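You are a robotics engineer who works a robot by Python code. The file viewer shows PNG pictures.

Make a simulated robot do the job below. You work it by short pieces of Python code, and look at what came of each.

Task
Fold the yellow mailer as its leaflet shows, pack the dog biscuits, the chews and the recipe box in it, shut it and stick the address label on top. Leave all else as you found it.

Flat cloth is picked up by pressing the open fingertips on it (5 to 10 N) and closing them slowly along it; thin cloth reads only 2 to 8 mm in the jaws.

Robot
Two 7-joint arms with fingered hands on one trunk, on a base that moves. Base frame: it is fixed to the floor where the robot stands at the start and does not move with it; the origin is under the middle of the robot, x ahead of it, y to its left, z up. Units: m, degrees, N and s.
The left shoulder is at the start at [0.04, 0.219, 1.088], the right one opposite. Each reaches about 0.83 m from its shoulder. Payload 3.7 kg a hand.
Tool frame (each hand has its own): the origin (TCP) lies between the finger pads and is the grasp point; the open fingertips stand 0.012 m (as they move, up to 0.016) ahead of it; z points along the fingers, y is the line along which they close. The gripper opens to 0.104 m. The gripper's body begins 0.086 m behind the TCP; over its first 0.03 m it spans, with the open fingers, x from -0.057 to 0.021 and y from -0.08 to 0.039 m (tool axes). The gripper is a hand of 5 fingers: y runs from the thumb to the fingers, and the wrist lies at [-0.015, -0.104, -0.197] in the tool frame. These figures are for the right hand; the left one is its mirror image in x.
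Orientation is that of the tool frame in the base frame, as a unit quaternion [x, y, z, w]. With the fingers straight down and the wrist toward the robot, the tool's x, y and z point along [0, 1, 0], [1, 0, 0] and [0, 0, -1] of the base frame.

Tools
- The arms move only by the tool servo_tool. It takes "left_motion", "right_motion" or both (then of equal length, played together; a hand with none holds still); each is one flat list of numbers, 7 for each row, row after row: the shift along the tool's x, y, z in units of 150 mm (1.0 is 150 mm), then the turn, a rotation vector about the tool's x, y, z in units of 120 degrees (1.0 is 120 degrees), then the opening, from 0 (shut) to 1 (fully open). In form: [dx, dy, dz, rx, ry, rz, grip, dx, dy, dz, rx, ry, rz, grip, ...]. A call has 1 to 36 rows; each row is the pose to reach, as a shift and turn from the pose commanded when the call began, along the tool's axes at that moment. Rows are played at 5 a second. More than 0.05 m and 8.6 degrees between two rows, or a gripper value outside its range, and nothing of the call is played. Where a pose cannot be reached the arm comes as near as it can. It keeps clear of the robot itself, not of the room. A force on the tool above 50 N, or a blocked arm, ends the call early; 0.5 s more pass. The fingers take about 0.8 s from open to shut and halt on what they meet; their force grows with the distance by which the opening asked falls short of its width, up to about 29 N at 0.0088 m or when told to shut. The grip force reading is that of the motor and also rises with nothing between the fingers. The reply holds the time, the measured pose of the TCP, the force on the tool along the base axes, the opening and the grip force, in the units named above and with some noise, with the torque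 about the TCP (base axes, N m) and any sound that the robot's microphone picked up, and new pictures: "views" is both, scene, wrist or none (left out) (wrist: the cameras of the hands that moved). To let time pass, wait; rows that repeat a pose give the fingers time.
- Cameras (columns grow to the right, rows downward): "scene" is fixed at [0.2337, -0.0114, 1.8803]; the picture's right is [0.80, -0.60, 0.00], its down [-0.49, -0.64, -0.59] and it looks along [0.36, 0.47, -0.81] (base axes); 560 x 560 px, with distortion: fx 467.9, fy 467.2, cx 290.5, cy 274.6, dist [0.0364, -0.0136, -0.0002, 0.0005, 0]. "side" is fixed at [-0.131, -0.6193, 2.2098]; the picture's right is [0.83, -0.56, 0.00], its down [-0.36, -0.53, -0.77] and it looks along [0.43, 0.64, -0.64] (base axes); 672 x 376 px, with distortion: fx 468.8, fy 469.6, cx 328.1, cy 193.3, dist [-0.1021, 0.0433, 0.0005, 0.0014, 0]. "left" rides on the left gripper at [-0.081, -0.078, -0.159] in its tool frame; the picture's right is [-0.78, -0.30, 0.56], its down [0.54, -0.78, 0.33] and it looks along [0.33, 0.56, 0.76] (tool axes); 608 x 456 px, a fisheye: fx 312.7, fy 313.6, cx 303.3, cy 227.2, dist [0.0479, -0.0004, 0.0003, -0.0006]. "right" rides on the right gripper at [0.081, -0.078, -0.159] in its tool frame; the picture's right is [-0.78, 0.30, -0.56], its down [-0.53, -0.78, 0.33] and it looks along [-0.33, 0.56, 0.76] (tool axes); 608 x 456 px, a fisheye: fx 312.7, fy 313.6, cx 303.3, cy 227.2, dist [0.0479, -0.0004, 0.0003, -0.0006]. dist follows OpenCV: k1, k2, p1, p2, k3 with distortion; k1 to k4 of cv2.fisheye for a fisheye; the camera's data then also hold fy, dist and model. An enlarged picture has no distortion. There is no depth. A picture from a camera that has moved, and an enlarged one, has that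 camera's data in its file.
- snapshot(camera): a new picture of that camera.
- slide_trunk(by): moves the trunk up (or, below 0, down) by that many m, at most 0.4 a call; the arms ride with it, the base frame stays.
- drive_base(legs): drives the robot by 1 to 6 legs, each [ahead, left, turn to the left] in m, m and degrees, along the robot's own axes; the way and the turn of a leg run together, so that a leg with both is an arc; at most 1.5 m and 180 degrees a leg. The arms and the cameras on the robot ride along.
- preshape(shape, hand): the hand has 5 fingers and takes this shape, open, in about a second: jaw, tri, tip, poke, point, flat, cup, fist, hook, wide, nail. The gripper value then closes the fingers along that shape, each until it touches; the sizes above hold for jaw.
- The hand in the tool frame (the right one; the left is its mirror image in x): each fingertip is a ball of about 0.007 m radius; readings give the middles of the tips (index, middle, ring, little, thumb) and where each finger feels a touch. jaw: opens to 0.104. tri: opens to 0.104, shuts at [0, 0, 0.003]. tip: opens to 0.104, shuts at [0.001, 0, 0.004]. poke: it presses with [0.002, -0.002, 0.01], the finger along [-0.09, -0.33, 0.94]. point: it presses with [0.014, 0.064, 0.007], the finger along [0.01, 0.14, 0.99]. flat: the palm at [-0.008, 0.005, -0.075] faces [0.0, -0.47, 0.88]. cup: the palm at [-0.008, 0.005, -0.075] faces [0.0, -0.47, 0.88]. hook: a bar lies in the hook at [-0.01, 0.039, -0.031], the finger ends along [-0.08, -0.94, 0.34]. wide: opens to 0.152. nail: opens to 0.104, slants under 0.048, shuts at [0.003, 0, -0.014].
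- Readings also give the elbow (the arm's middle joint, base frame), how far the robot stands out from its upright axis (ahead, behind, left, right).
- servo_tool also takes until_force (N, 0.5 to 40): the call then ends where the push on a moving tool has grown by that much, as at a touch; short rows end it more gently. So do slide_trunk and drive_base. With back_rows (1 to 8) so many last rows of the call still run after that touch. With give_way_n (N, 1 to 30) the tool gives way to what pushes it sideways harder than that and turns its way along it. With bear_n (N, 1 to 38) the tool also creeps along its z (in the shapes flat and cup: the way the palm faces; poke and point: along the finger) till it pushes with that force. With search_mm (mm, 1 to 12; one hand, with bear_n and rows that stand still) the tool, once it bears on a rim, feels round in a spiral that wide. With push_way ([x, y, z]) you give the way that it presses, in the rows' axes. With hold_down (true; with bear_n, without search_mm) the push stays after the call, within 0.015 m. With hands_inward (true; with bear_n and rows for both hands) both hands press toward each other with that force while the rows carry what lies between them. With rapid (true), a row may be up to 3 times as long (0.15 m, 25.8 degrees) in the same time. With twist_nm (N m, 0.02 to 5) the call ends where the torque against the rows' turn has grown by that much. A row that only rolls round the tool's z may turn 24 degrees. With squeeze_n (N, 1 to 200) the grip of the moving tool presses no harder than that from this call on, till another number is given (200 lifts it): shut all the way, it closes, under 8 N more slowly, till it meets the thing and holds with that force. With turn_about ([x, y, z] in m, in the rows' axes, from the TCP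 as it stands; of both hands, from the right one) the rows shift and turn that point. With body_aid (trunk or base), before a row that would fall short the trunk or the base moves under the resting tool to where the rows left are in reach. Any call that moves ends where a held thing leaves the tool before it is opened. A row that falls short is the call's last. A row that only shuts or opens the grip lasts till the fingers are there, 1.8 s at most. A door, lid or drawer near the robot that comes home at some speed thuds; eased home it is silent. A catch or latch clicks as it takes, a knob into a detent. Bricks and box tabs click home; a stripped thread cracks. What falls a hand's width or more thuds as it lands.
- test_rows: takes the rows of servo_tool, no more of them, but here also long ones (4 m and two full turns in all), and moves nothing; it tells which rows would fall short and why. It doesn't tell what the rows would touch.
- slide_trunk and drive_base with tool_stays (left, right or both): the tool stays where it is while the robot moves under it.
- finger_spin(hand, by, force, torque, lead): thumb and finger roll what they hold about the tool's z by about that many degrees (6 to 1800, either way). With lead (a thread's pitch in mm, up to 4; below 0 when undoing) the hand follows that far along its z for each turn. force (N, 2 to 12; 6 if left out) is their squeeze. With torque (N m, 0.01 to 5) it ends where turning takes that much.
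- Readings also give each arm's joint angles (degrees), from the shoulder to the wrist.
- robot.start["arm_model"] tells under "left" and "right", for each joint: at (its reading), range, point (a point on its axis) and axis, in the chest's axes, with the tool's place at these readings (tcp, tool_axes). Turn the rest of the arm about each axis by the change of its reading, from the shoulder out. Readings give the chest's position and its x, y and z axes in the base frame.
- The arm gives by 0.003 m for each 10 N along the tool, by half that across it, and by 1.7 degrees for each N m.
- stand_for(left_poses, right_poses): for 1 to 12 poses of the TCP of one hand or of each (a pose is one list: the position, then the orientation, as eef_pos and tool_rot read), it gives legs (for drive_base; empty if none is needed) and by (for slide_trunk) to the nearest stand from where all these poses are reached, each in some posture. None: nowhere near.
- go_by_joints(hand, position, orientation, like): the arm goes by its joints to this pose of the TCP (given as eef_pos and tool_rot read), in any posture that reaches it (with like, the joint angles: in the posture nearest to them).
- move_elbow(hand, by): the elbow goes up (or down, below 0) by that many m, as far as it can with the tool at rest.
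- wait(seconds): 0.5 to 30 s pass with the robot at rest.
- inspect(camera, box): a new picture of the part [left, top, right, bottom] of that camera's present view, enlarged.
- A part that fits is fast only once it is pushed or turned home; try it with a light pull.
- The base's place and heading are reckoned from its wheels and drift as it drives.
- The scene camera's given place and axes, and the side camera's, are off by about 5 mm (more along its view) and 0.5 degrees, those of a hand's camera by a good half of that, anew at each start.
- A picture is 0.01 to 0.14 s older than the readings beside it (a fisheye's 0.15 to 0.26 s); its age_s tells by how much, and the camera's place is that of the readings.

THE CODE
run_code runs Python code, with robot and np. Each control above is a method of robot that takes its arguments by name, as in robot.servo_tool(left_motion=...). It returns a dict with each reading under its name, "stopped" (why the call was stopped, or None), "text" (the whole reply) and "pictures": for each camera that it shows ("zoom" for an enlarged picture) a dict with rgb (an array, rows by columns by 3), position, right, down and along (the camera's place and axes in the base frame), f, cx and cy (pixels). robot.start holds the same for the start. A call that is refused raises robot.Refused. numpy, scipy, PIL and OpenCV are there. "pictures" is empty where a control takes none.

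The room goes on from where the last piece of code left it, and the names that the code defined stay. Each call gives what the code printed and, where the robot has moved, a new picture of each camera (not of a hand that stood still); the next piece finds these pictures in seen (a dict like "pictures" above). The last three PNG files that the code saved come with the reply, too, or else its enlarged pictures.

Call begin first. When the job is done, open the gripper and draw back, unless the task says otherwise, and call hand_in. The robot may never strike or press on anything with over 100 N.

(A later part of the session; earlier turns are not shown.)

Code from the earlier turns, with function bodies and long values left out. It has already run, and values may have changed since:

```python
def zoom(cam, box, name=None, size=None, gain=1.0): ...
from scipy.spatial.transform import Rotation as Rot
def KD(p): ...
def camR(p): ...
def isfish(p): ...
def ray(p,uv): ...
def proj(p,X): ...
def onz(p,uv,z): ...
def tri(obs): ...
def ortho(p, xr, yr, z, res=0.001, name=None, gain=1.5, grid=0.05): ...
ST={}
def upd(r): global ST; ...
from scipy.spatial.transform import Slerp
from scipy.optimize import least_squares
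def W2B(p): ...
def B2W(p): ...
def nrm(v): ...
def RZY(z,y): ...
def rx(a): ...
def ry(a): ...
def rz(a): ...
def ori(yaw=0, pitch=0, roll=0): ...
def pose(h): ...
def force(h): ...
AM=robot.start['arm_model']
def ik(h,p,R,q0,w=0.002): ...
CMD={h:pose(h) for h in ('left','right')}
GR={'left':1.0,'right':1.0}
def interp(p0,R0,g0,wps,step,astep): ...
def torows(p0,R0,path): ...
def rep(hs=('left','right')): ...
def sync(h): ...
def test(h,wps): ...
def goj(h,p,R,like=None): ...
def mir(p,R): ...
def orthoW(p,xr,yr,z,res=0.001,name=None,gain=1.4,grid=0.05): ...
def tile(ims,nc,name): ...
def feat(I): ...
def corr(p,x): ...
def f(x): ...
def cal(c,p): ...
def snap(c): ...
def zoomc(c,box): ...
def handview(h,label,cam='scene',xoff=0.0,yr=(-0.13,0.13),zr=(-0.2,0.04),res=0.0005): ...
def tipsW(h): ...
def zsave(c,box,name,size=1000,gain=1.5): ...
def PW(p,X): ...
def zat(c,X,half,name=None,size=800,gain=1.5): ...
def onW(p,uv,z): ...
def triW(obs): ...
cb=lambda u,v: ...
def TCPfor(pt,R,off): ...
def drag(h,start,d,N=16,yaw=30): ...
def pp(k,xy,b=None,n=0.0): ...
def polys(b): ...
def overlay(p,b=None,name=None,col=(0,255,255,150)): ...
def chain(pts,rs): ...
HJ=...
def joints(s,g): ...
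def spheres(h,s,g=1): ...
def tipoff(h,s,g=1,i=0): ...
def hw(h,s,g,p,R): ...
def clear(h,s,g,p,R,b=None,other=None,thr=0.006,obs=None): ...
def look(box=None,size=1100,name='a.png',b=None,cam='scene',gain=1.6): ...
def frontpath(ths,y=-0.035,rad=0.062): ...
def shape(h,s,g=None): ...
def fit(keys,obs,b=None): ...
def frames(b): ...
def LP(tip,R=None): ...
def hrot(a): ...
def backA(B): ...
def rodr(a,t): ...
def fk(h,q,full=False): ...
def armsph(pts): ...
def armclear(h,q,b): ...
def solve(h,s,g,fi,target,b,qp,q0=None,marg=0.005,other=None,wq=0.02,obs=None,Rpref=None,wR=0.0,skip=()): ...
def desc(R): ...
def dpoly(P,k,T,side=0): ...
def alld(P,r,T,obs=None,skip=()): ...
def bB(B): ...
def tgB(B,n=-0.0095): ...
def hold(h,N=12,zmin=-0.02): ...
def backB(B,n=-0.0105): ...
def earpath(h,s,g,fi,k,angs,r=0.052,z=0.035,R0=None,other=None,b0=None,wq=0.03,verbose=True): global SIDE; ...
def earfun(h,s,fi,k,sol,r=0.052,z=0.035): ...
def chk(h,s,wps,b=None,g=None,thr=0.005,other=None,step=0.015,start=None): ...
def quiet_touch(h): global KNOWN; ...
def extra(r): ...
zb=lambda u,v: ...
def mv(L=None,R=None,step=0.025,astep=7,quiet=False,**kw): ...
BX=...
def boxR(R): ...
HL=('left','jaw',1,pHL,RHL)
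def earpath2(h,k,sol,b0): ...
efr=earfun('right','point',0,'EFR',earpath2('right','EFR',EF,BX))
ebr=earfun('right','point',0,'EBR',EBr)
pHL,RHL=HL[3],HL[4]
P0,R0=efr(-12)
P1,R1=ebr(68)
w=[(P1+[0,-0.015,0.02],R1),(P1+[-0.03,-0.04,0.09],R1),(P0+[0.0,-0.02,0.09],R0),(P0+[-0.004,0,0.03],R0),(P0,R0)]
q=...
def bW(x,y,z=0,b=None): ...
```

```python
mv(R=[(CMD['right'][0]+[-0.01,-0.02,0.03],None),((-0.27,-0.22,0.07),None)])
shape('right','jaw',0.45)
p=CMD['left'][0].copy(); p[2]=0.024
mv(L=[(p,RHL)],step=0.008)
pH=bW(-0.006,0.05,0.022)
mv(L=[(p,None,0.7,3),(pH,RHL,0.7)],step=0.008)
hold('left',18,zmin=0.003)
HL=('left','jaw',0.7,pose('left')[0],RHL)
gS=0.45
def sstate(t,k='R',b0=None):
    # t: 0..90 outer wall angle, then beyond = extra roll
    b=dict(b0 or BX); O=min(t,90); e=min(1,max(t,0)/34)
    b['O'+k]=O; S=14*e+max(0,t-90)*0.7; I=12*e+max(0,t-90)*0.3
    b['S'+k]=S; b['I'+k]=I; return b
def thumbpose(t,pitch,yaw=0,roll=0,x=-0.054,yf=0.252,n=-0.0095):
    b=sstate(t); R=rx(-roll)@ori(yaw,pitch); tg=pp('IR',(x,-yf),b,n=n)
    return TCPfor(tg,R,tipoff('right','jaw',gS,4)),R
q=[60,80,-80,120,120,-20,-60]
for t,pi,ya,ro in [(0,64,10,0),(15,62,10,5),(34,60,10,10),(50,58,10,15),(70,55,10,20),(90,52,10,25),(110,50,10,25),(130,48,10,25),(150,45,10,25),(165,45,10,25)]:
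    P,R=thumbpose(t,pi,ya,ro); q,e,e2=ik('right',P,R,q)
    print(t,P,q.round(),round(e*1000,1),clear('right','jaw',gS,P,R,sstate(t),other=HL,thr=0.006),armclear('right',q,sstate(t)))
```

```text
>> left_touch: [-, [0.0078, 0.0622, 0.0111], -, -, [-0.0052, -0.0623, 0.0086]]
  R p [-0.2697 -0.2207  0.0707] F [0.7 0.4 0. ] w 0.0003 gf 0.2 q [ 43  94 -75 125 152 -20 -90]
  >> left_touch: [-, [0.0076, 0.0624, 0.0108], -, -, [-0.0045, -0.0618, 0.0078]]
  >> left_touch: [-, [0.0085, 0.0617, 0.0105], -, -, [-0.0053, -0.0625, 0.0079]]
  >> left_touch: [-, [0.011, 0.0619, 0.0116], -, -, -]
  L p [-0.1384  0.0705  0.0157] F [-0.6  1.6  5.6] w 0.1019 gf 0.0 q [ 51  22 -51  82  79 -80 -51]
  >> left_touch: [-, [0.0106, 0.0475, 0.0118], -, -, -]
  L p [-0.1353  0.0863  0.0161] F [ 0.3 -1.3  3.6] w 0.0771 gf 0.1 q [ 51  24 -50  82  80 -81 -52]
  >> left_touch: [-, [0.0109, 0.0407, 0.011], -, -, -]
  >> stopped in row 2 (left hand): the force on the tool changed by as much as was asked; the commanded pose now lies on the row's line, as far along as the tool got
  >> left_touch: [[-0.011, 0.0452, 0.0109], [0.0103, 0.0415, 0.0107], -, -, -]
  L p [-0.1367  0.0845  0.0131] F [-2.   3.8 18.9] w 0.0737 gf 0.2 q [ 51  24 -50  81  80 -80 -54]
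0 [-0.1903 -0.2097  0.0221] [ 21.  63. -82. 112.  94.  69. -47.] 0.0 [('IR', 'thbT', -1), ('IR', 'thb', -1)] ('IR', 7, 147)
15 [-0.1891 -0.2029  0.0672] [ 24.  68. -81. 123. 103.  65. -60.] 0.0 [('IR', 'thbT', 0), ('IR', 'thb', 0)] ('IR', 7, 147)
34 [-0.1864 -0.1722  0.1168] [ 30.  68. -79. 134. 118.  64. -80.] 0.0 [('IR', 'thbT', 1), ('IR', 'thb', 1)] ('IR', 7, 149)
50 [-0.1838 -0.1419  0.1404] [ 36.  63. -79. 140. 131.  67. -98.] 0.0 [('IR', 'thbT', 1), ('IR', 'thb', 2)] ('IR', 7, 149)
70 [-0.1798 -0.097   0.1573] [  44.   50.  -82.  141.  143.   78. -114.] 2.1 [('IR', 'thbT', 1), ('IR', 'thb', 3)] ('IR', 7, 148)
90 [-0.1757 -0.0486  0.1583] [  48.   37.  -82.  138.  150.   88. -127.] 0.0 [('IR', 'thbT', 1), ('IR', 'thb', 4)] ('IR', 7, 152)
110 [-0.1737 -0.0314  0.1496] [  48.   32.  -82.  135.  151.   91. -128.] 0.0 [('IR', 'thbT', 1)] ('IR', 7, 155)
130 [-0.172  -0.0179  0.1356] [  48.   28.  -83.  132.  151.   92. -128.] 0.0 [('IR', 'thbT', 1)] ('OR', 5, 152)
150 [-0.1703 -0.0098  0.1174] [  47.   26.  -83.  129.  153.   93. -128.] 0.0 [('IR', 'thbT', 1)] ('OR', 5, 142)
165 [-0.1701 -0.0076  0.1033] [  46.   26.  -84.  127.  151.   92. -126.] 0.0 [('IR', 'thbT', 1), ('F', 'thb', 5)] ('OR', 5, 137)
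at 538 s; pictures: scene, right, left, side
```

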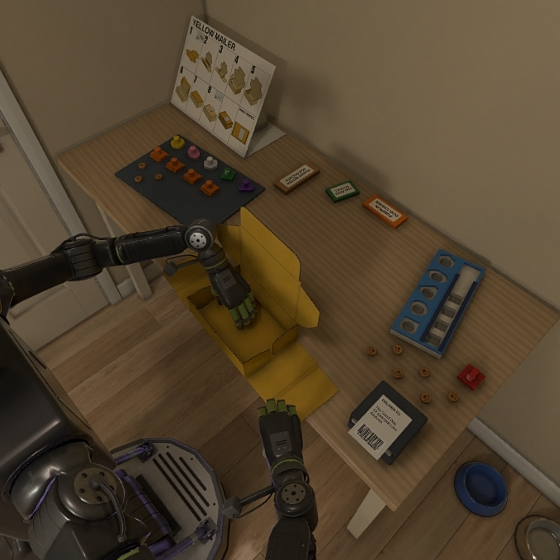

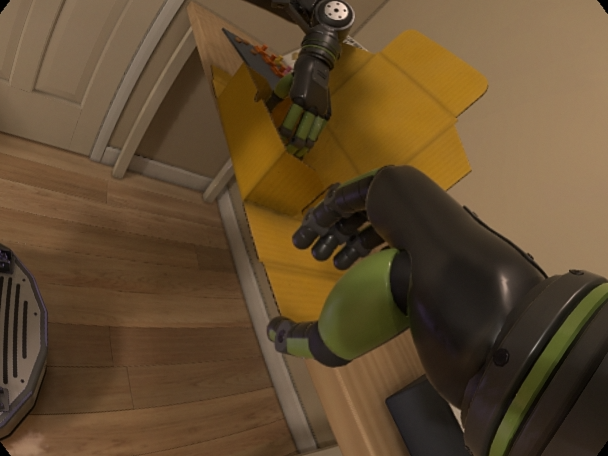

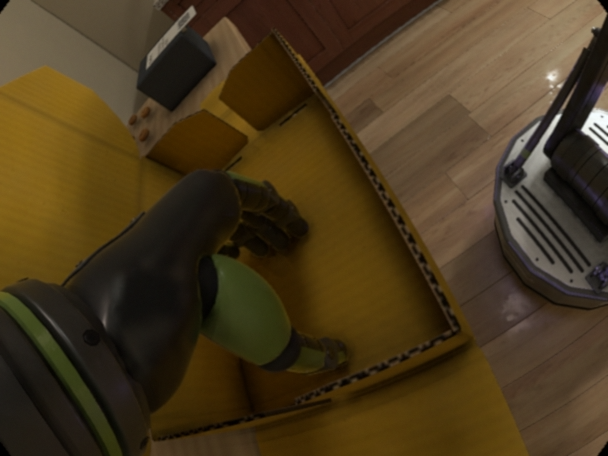

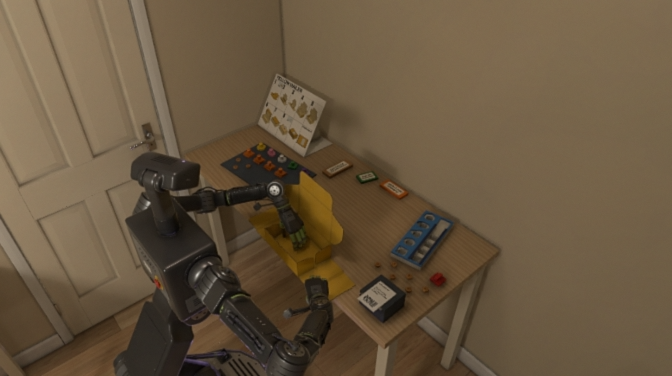

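```python
p=look()
```

```text
at 538 s; pictures: a.png
```

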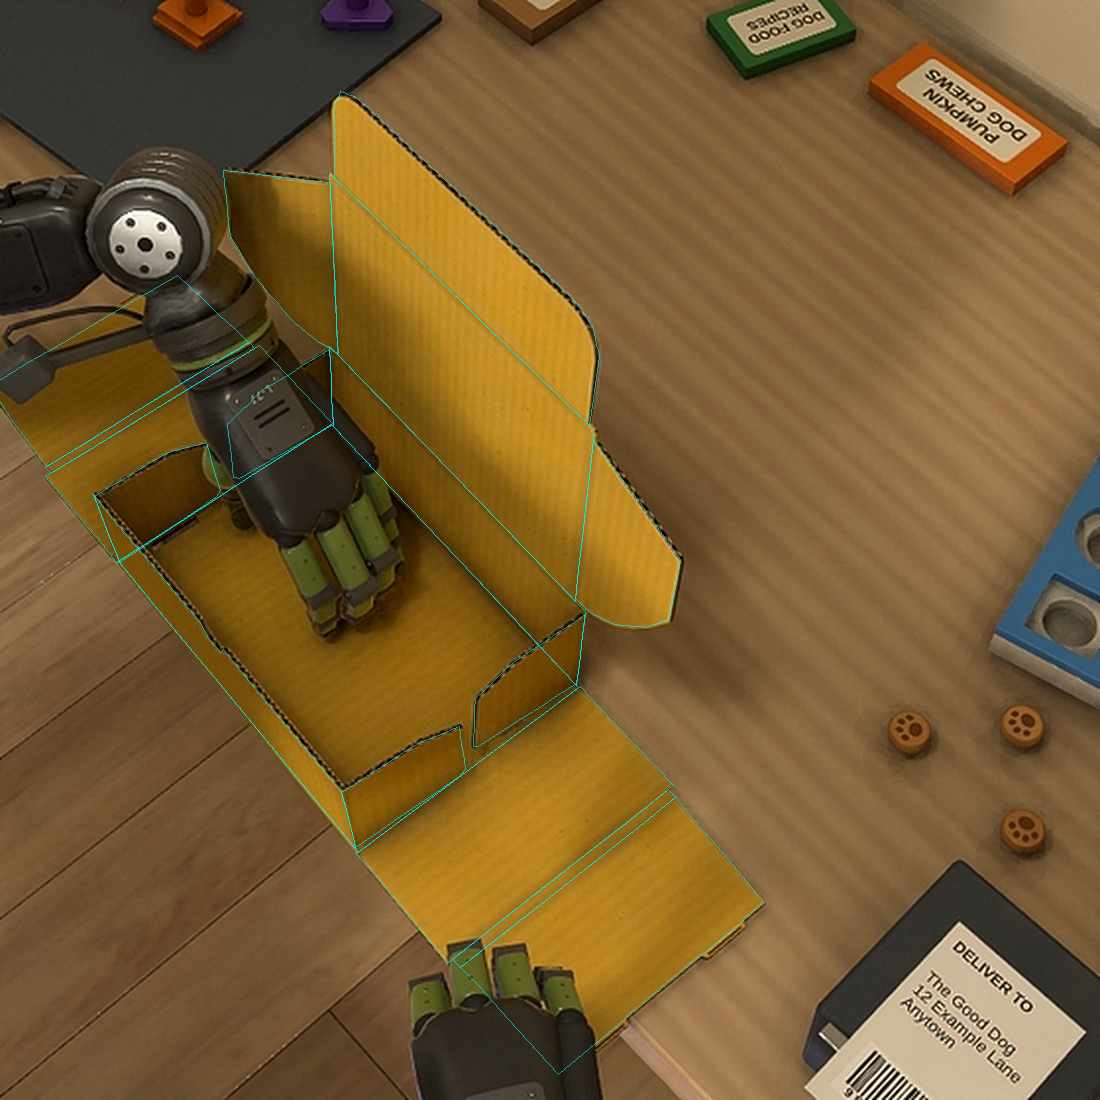

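```python
def release(h,dz=0.02):
    K=h[0].upper(); sync(h); p=CMD[h][0]+[0,0,dz]
    mv(**{K:[(p,None)]},step=0.007,quiet=True); sync(h); rep([h])
print(tipsW('left').round(4), AM['right']['range'])
release('left',0.018)
RHL2=ori(-93.4,-2.2); 
mv(L=[(bW(-0.006,0.05,0.02),RHL2)],step=0.008); print(tipsW('left').round(4))
hold('left',18,zmin=0.003)
HL=('left','jaw',0.7,pose('left')[0],RHL2)
TS=[0,15,34,50,70,90,110,130,150,165]; sol=[]; q=np.array([21,63,-82,112,94,69,-47.])
for t in TS:
    b=sstate(t); tg=pp('IR',(-0.054,-0.252),b,n=-0.0095); SIDE={}
    q,P,R,c=solve('right','jaw',gS,4,tg,b,q,other=HL,wq=0.03,marg=0.006,Rpref=ori(10+t*0.12,64-t*0.14),wR=0.05); sol.append((t,P,R,q))
    print(t,P,q.round(),round(c,1),*desc(R),clear('right','jaw',gS,P,R,b,other=HL,thr=0.005))
```

```text
[[-0.145   0.0418  0.0086]
 [-0.1278  0.0418  0.0103]
 [-0.1126  0.0387  0.0134]
 [-0.0972  0.0361  0.0258]
 [-0.1339  0.1284  0.0096]] [[-66.0, 170.0], [-23.0, 147.0], [-147.0, 147.0], [2.0, 144.0], [-164.0, 164.0], [-115.0, 115.0], [-172.0, 172.0]]
  L p [-0.1356  0.087   0.0231] F [-0.3 -0.1  0.3] w 0.0756 gf 0.0 q [ 52  24 -50  82  80 -82 -51]
  L p [-0.1372  0.0859  0.022 ] F [ 0.5 -0.1 -0.3] w 0.0756 gf 0.0 q [ 52  24 -51  83  79 -81 -51]
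[[-0.146   0.0428  0.0154]
 [-0.1292  0.0415  0.0153]
 [-0.1132  0.0401  0.0206]
 [-0.0979  0.0369  0.033 ]
 [-0.1344  0.1299  0.0203]]
  >> stopped in row 4 (left hand): the force on the tool changed by as much as was asked; the commanded pose now lies on the row's line, as far along as the tool got
  >> left_touch: [[-0.0094, 0.0468, 0.011], [0.0077, 0.0418, 0.0104], -, -, -]
  L p [-0.135   0.0854  0.0145] F [-1.6  2.9 16.8] w 0.0740 gf 0.1 q [ 50  24 -50  82  80 -80 -53]
0 [-0.2006 -0.2096  0.024 ] [ 18.  53. -83.  97.  78.  87. -43.] 1.0 axis [0.86 0.13 0.5 ] z [ 0.99  0.11 -0.12] x [-0.11  0.99 -0.06] [('IR', 'thbT', 1)]
15 [-0.1982 -0.2065  0.0697] [ 21.  63. -83. 109.  81.  78. -40.] 0.5 axis [0.87 0.21 0.44] z [ 0.96  0.22 -0.19] x [-0.23  0.97 -0.01] [('IR', 'thbT', 1)]
34 [-0.1938 -0.1792  0.12  ] [ 26.  67. -81. 122.  89.  69. -45.] 0.5 axis [0.89 0.25 0.37] z [ 0.92  0.29 -0.26] x [-0.29  0.96  0.04] [('IR', 'thbT', 1)]
50 [-0.1899 -0.1503  0.1444] [ 30.  69. -80. 129.  97.  61. -51.] 0.4 axis [0.9  0.32 0.3 ] z [ 0.88  0.35 -0.33] x [-0.35  0.94  0.05] [('IR', 'thbT', 1)]
70 [-0.1884 -0.1073  0.1633] [ 33.  65. -80. 130.  97.  56. -52.] 0.5 axis [0.85 0.41 0.33] z [ 0.84  0.44 -0.31] x [-0.45  0.89  0.05] [('IR', 'thbT', 1)]
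90 [-0.1846 -0.0603  0.166 ] [ 37.  58. -80. 130. 104.  51. -57.] 0.7 axis [0.83 0.48 0.29] z [ 0.79  0.51 -0.34] x [-0.52  0.85  0.07] [('IR', 'thbT', 1)]
110 [-0.1819 -0.0417  0.1573] [ 39.  56. -81. 129. 111.  47. -62.] 0.6 axis [0.83 0.52 0.23] z [ 0.75  0.52 -0.4 ] x [-0.54  0.84  0.08] [('IR', 'thbT', 1)]
130 [-0.1789 -0.0266  0.1429] [ 41.  54. -82. 129. 120.  46. -68.] 0.5 axis [0.83 0.54 0.14] z [ 0.71  0.52 -0.48] x [-0.55  0.83  0.08] [('IR', 'thbT', 1)]
150 [-0.1759 -0.0165  0.1242] [ 45.  52. -85. 129. 131.  46. -75.] 0.3 axis [0.84 0.54 0.03] z [ 0.66  0.49 -0.57] x [-0.54  0.84  0.08] [('IR', 'thbT', 1)]
165 [-0.1724 -0.0125  0.1075] [ 51.  51. -88. 129. 146.  47. -83.] 0.3 axis [ 0.83  0.54 -0.11] z [ 0.58  0.44 -0.68] x [-0.53  0.84  0.09] [('IR', 'thbT', 1)]
at 544 s; pictures: scene, side
```

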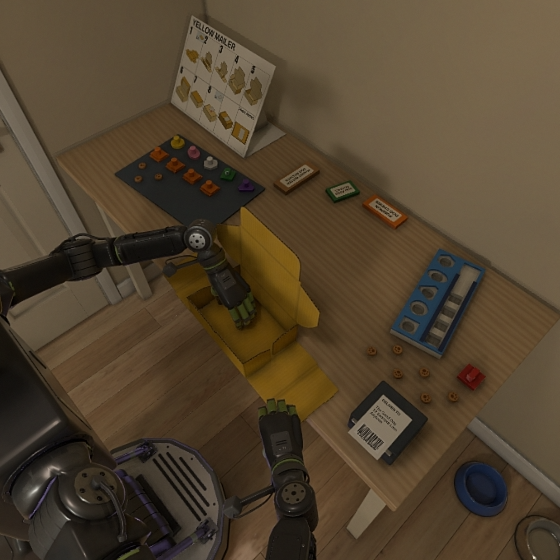

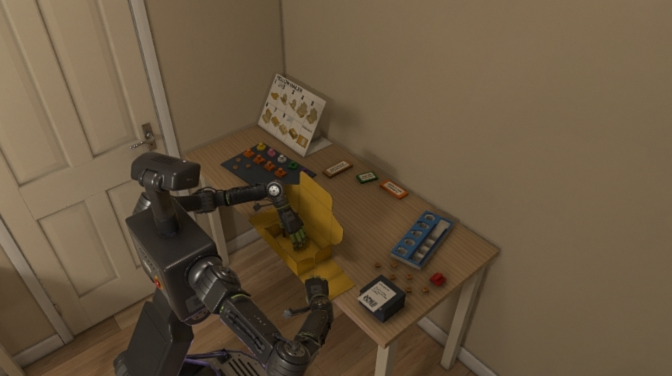

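```python
release('left',0.016)
RHL2=ori(-93.4,2.2)
mv(L=[(bW(-0.006,0.05,0.02),RHL2)],step=0.008); print(tipsW('left').round(4))
hold('left',18,zmin=0.003)
HL=('left','jaw',0.7,pose('left')[0],RHL2)
def jpath(h,q1,n=12,q0=None):
    q0=np.array(ST[h+'_joint angles'] if q0 is None else q0,float); out=[]
    for s in np.linspace(0,1,n+1)[1:]:
        out.append(fk(h,q0+(np.array(q1)-q0)*s))
    return out
def solfun(h,s,g,fi,sol,tgf):
    A=[x[0] for x in sol]; sl=Slerp(A,Rot.from_matrix([x[2] for x in sol]))
    def f(t,**k):
        R=sl(np.clip(t,A[0],A[-1])).as_matrix(); return TCPfor(tgf(t,**k),R,tipoff(h,s,g,fi)),R
    return f
sol[0]=(0,None,ori(8,72),sol[0][3]); sol[1]=(15,None,ori(12,70),sol[1][3]); sol[2]=(34,None,ori(17,68),sol[2][3])
thR=solfun('right','jaw',gS,4,sol,lambda t,n=-0.0095,x=-0.054: pp('IR',(x,-0.252),sstate(t),n=n))
P0,R0=thR(0,n=-0.018); Ppre=P0+[-0.055,0,0]
qpre,e,_=ik('right',Ppre,R0,sol[0][3]); print(qpre.round(),e)
w=jpath('right',qpre); print([p.round(3).tolist() for p,R in w])
chk('right','jaw',w+[(Ppre,R0),(P0,R0)],other=HL)
```

```text
L p [-0.1354  0.0855  0.0199] F [ 0.3  0.2 -0.8] w 0.0774 gf 0.0 q [ 51  24 -50  83  79 -81 -51]
  L p [-0.1363  0.0875  0.0213] F [ 1.  -0.2  0.1] w 0.0751 gf 0.1 q [ 49  25 -48  83  82 -80 -54]
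[[-0.1451  0.044   0.0193]
 [-0.1284  0.0422  0.0188]
 [-0.1118  0.042   0.0236]
 [-0.0965  0.04    0.0362]
 [-0.1339  0.1312  0.0159]]
  >> left_touch: [-, -, -, -, [-0.0041, -0.0506, 0.0116]]
  >> stopped in row 5 (left hand): the force on the tool changed by as much as was asked; the commanded pose now lies on the row's line, as far along as the tool got
  >> left_touch: [-, -, -, -, [-0.0034, -0.0507, 0.0117]]
  L p [-0.1348  0.086   0.0147] F [-0.8 -0.5 17.5] w 0.0734 gf 0.0 q [ 49  25 -49  82  81 -79 -54]
[ 14.  61. -86. 109.  83.  84. -46.] 1.7829360367088871e-06
[[-0.252, -0.23, 0.043], [-0.236, -0.238, 0.02], [-0.223, -0.245, 0.002], [-0.211, -0.25, -0.012], [-0.203, -0.252, -0.022], [-0.197, -0.251, -0.028], [-0.195, -0.248, -0.029], [-0.197, -0.243, -0.026], [-0.203, -0.236, -0.02], [-0.214, -0.227, -0.011], [-0.229, -0.219, 0.001], [-0.249, -0.211, 0.015]]
chk [((-8, 7), ('IR', 'idxT')), ((-8, 9), ('IR', 'idx')), ((-8, 10), ('table', 'idx')), ((-8, 13), ('IR', 'midT')), ((-7, 9), ('table', 'midT')), ((-7, 12), ('table', 'idxT')), ((-6, 10), ('IR', 'mid'))]
at 549 s; pictures: scene, side
```

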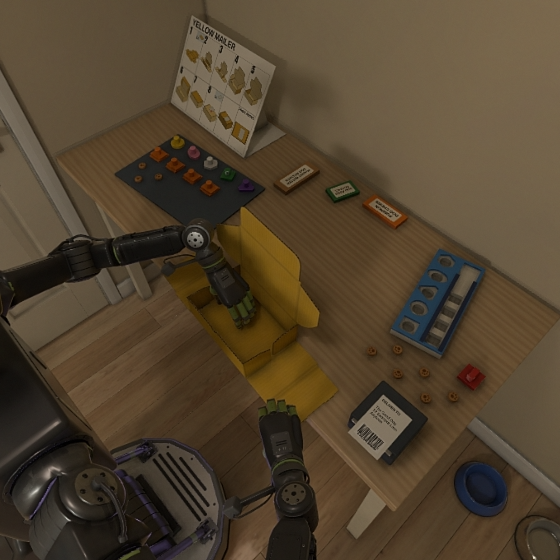

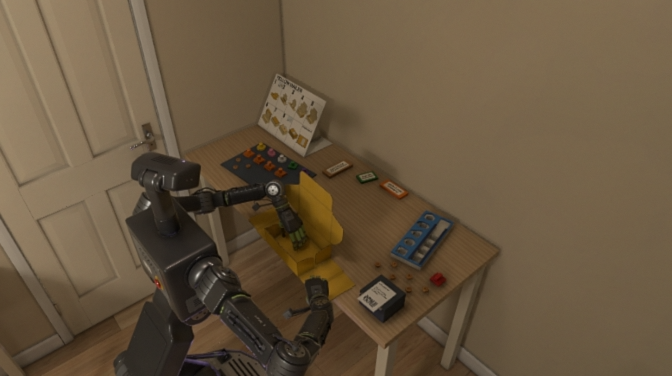

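```python
sync('left'); Rn=CMD['left'][1]@Rot.from_rotvec(Rot.from_matrix(ori(-93.4,2.2).T@ori(-93.4,0.3)).as_rotvec()).as_matrix()
mv(L=[(None,Rn,None,2),(None,None,None,5)],bear_n=18,hold_down=True,push_way=[float(x) for x in CMD['left'][1].T@np.array([0,0,-1.])])
w=[((-0.28,-0.225,0.05),ori(25,40)),(Ppre+[-0.015,0,0.0],R0),(Ppre,R0)]
chk('right','jaw',w+[(P0,R0)],other=HL); test('right',w+[(P0,R0)])
q=ST['right_joint angles']
for p,R,g in interp(*CMD['right'],GR['right'],w,0.02,8):
    q,e,_=ik('right',p,R,q); print(q.round(),round(e*1000,1))
```

```text
>> left_touch: [[-0.0098, 0.0445, 0.0127], [0.0077, 0.0426, 0.0129], -, -, [-0.0045, -0.0509, 0.0113]]
  L p [-0.1348  0.0856  0.0142] F [ 0.6  1.6 16.5] w 0.0729 gf 3.8 q [ 50  24 -49  82  80 -79 -54]
chk []
  >> right hand would fall short: row 1, 2, 3, 4 (row 1: joint 3, 5 at its end (1 is at the shoulder); short by 0.014 m and 21.0 degrees; another posture of the arm reaches the last pose; with body_aid the robot looks for a place from which the rows are in reach)
  >> right fingertips at the last pose, as now bent (base frame): [[0.475, 0.287, 0.894], [0.479, 0.27, 0.895], [0.481, 0.253, 0.896], [0.474, 0.236, 0.901], [0.458, 0.276, 0.836]]
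[  80.   96. -115.  128.  161.  -12. -101.] 0.0
[ 108.  101. -144.  131.  161.   -6. -104.] 1.2
[ 107.  105. -144.  134.  161.   -0. -104.] 9.7
[  92.   97. -144.  134.   98.   25.  -42.] 0.0
[  84.   92. -144.  135.  102.   41.  -46.] 0.0
[  75.   83. -144.  132.   99.   60.  -45.] 0.0
[  67.   74. -142.  128.   97.   76.  -46.] 0.0
[  59.   67. -139.  123.   96.   89.  -46.] 0.0
[  53.   60. -136.  117.   96.   99.  -47.] 0.0
[  48.   54. -132.  110.   95.  108.  -47.] 0.0
[  49.   54. -132.  109.   97.  106.  -46.] 0.0
at 551 s; pictures: scene, side
```

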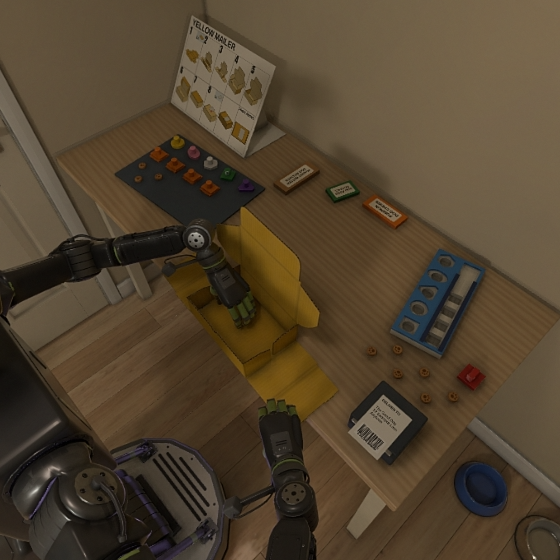

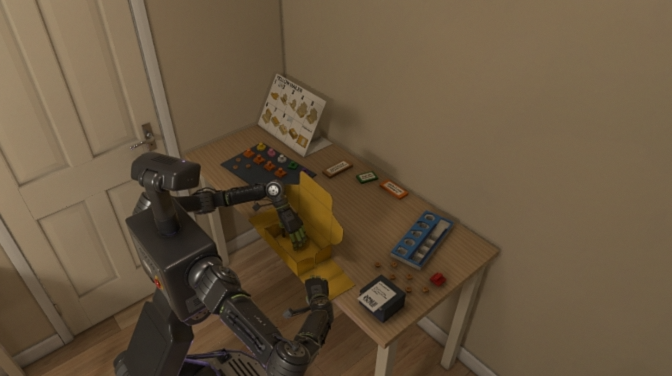

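```python
HL=('left','jaw',0.7,pose('left')[0],pose('left')[1])
def qpos(h,q,p):
    q=np.array(q,float)
    def f(x):
        c=q.copy(); c[[0,1,3]]=x; return np.r_[(fk(h,c)[0]-p)*100,(x-q[[0,1,3]])*0.001]
    s=least_squares(f,q[[0,1,3]]); q[[0,1,3]]=s.x; return q
qm=qpos('right',[30,80,-80,120,105,30,-55],np.array([-0.275,-0.24,0.035])); print(qm.round())
w1=jpath('right',qm); print([p.round(3).tolist() for p,R in w1]); chk('right','jaw',w1,other=HL,thr=0.015)
Pm,Rm_=fk('right',qm); print(desc(Rm_))
q=qm
for p,R,g in interp(Pm,Rm_,0.45,[(Ppre,R0)],0.02,8):
    q,e,_=ik('right',p,R,q); print(q.round(),round(e*1000,1))
chk('right','jaw',[(Ppre,R0),(P0,R0)],other=HL,start=(Pm,Rm_))
```

```text
[ 25.  93. -80. 133. 105.  30. -55.]
[[-0.271, -0.227, 0.059], [-0.27, -0.232, 0.049], [-0.27, -0.237, 0.04], [-0.27, -0.241, 0.033], [-0.27, -0.244, 0.027], [-0.269, -0.246, 0.024], [-0.269, -0.248, 0.021], [-0.27, -0.248, 0.021], [-0.27, -0.248, 0.022], [-0.271, -0.246, 0.025], [-0.273, -0.243, 0.029], [-0.275, -0.24, 0.035]]
chk []
('axis', array([ 0.81,  0.47, -0.35]), 'z', array([ 0.53,  0.17, -0.83]), 'x', array([-0.55,  0.82, -0.18]))
[ 22.  89. -83. 131.  99.  41. -52.] 0.0
[ 19.  84. -84. 128.  94.  51. -51.] 0.0
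[ 17.  79. -85. 124.  91.  60. -50.] 0.0
[ 15.  73. -85. 120.  88.  69. -49.] 0.0
[ 13.  67. -84. 115.  85.  76. -47.] 0.0
[ 12.  60. -84. 109.  82.  83. -46.] 0.0
chk []
at 551 s; pictures: none, as the robot has not moved
```

```python
goj('right',Pm,Rm_,like=qm)
mv(R=[(Ppre,R0)])
print(tipsW('right').round(4))
mv(R=[(P0,R0)],step=0.008)
print(tipsW('right').round(4)); look()
```

```text
>> left_touch: [[-0.0104, 0.047, 0.0105], [0.008, 0.0437, 0.0116], -, -, [-0.0038, -0.0508, 0.0106]]
  R p [-0.2757 -0.24    0.0348] F [-0.9  0.2 -0.3] w 0.0474 gf 0.0 q [ 34  93 -90 132 103  30 -54]
  >> left_touch: [[-0.0098, 0.0475, 0.0109], [0.008, 0.0429, 0.0103], -, -, [-0.0039, -0.0512, 0.0099]]
  R p [-0.248  -0.2103  0.0152] F [-0.1 -0.4 -0.2] w 0.0474 gf 0.0 q [ 19  60 -93 107  84  88 -45]
[[-0.2358 -0.2025  0.0421]
 [-0.2346 -0.219   0.0443]
 [-0.2338 -0.2362  0.0444]
 [-0.243  -0.2533  0.0493]
 [-0.2549 -0.2108 -0.0159]]
  >> left_touch: [[-0.0097, 0.047, 0.0104], [0.0078, 0.043, 0.0112], -, -, [-0.0046, -0.0506, 0.0101]]
  R p [-0.1936 -0.2098  0.0145] F [ 0.5 -0.2  0.5] w 0.0474 gf 0.1 q [ 25  57 -91 103  89  82 -43]
[[-0.1815 -0.202   0.0414]
 [-0.1803 -0.2185  0.0436]
 [-0.1794 -0.2357  0.0437]
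 [-0.1886 -0.2528  0.0486]
 [-0.2005 -0.2104 -0.0166]]
at 557 s; pictures: scene, right, side, a.png
```

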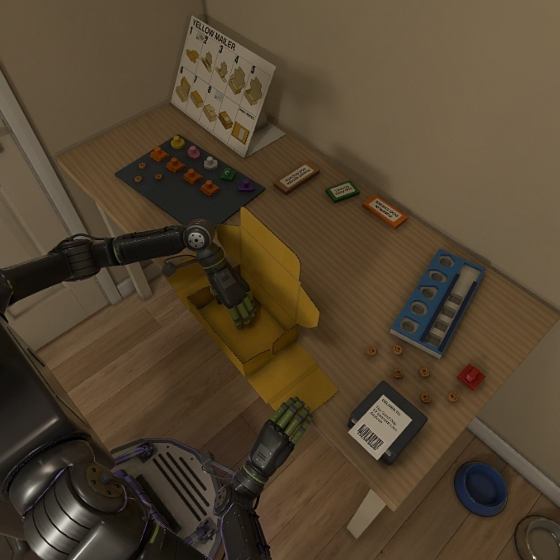

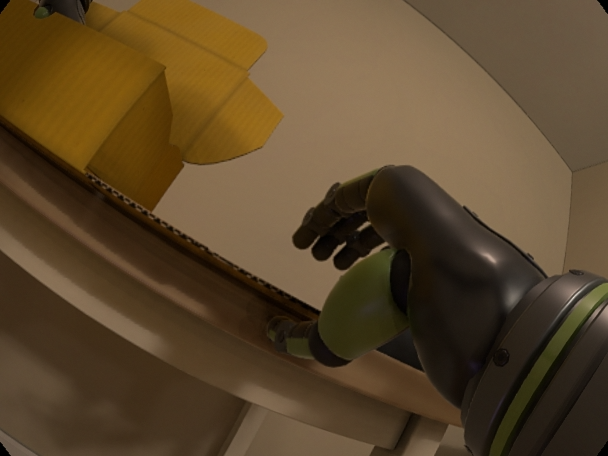

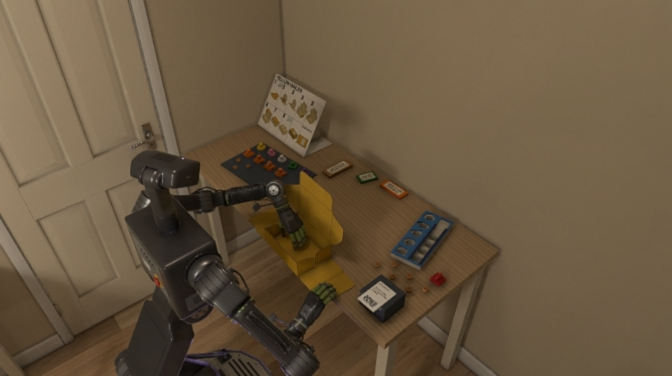

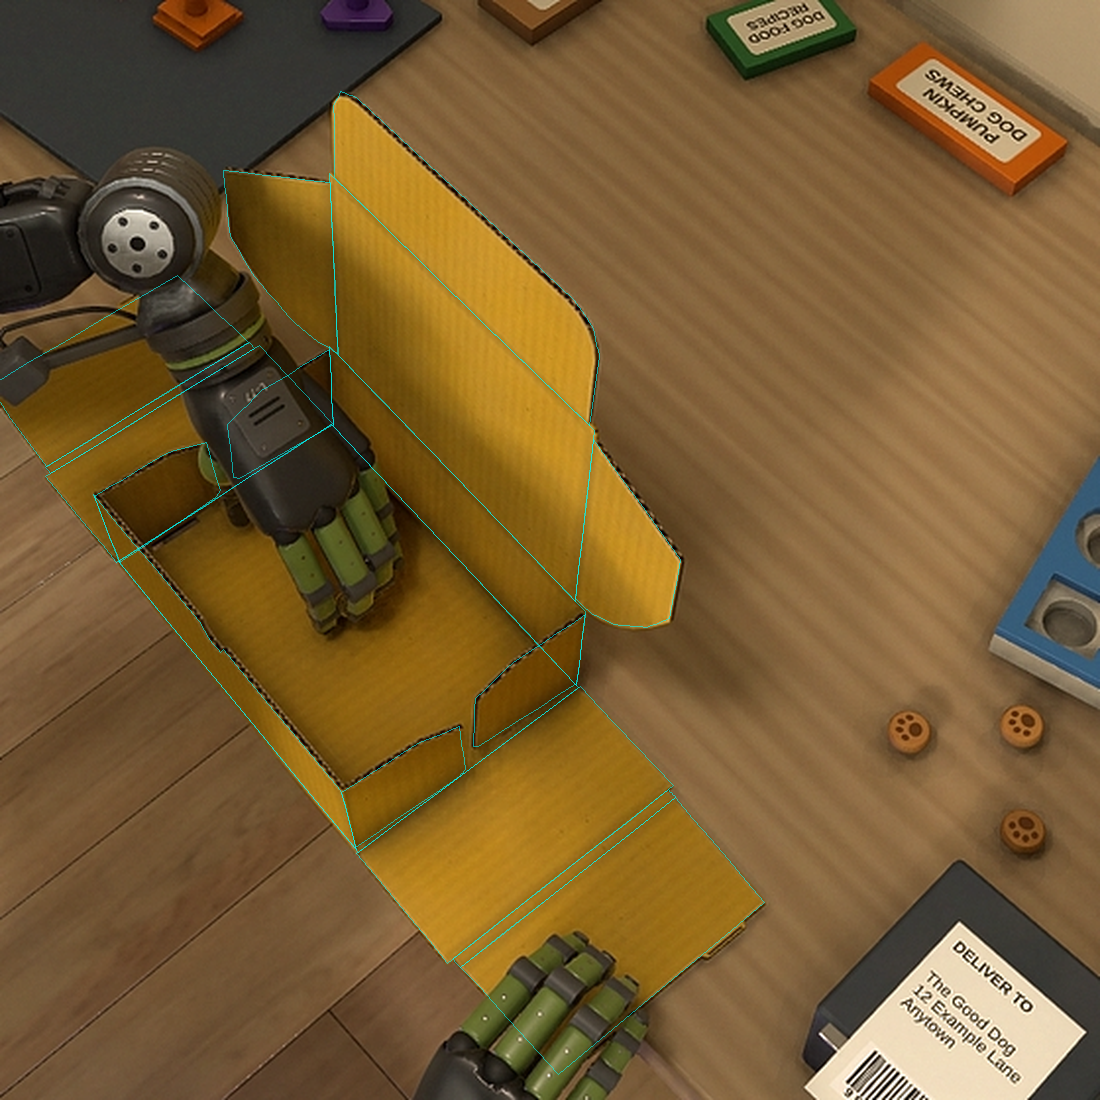

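```python
mv(R=[thR(t) for t in (0,8,15,25,34,42,50)],step=0.01)
look(b=sstate(50))
```

```text
>> left_touch: [[-0.0096, 0.0473, 0.0105], [0.0084, 0.0426, 0.0108], -, -, [-0.0041, -0.0502, 0.0104]]
  >> right_touch: [-, -, -, -, [0.0064, -0.0284, 0.0036]]
  R p [-0.1891 -0.1508  0.1439] F [ 0.1 -1.1 -1.5] w 0.0472 gf 0.0 q [ 35  68 -88 128  96  64 -49]
at 561 s; pictures: scene, right, side, a.png
```

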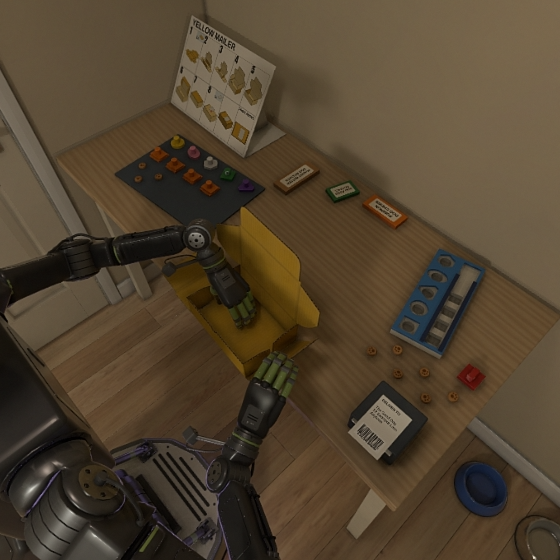

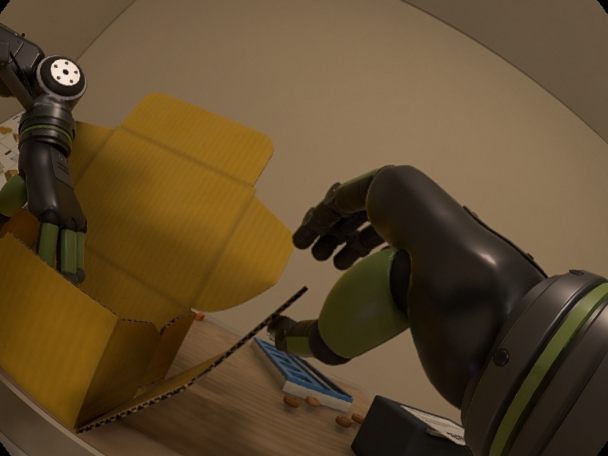

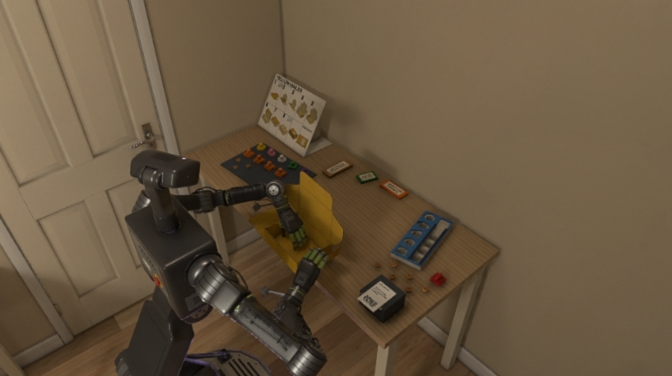

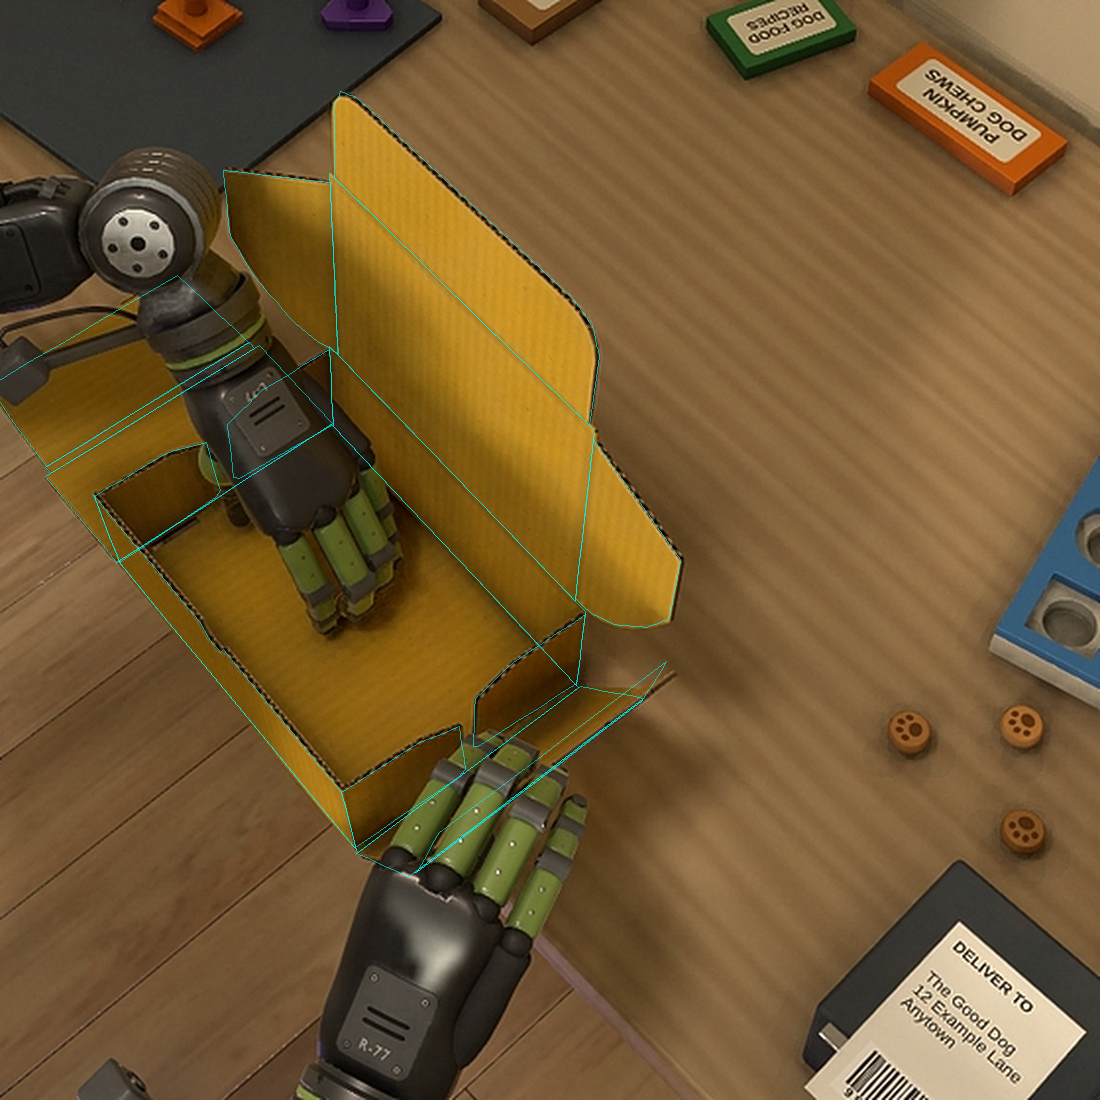

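```python
mv(R=[thR(t) for t in (60,70,80,90,100)],step=0.008)
look(b=sstate(100)); look(box=[60,200,360,456],cam='right',b=sstate(100),name='b.png',size=900)
```

```text
  >> left_touch: [[-0.0093, 0.0472, 0.011], [0.0072, 0.0432, 0.0113], -, -, [-0.0044, -0.0513, 0.0109]]
  >> right_touch: [-, -, -, -, [0.0019, -0.035, 0.0119]]
  R p [-0.1826 -0.051   0.1621] F [-0.5 -2.9 -0.4] w 0.0476 gf 0.1 q [ 42  58 -87 128 105  52 -56]
at 564 s; pictures: scene, right, side, a.png, b.png
```

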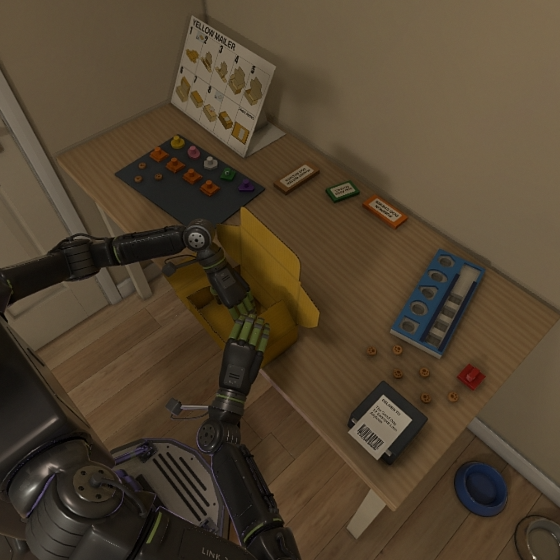

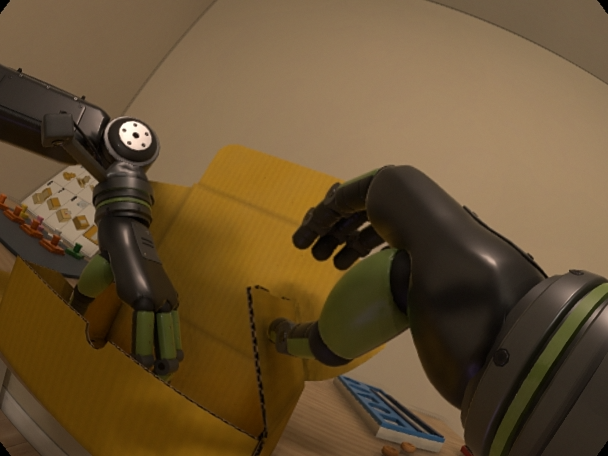

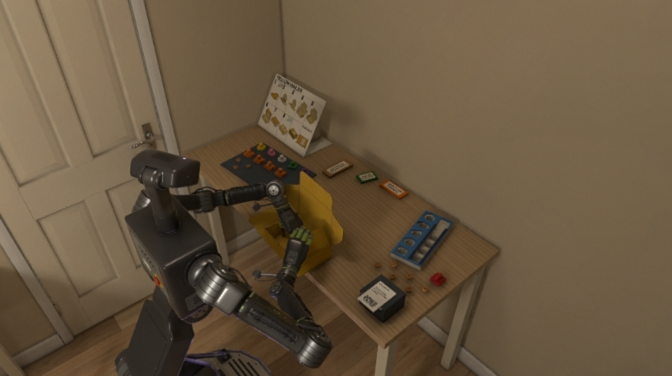

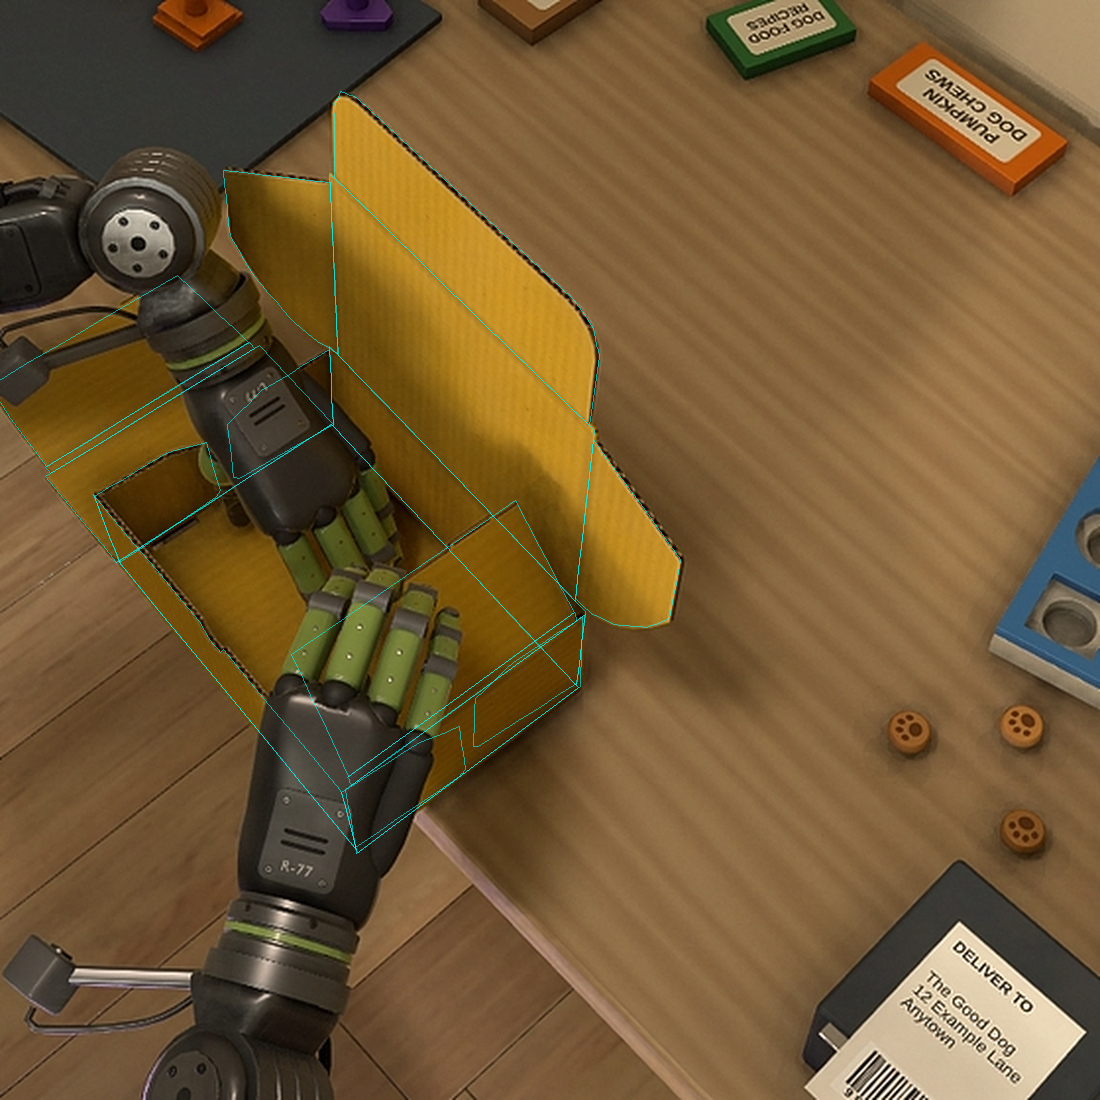

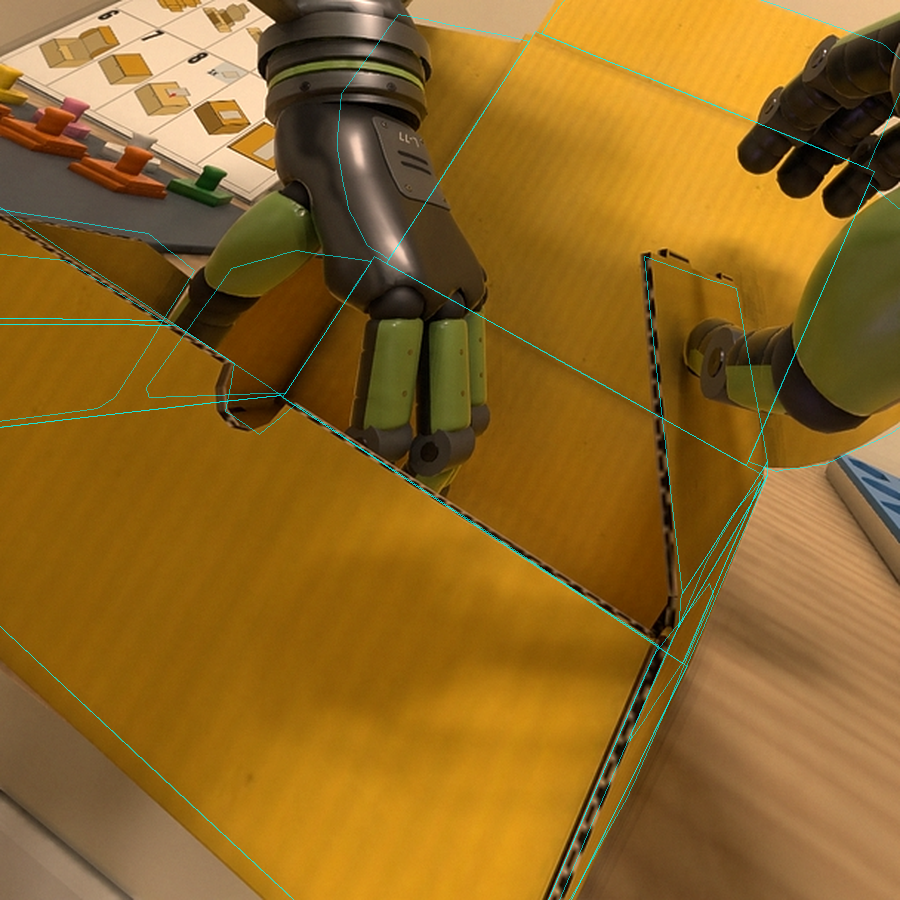

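```python
mv(R=[thR(t) for t in (110,120,130,140,150)],step=0.006)
look(b=sstate(150)); look(box=[60,200,400,456],cam='right',b=sstate(150),name='b.png',size=1000)
```

```text
>> left_touch: [[-0.01, 0.0469, 0.0121], [0.0073, 0.0433, 0.0106], -, -, [-0.0034, -0.0515, 0.0096]]
  >> right_touch: [-, -, -, -, [0.0049, -0.0347, 0.012]]
  R p [-0.1756 -0.0155  0.1248] F [0.2 0.3 1.9] w 0.0479 gf 0.2 q [ 47  52 -89 128 128  48 -72]
at 567 s; pictures: scene, right, side, a.png, b.png
```

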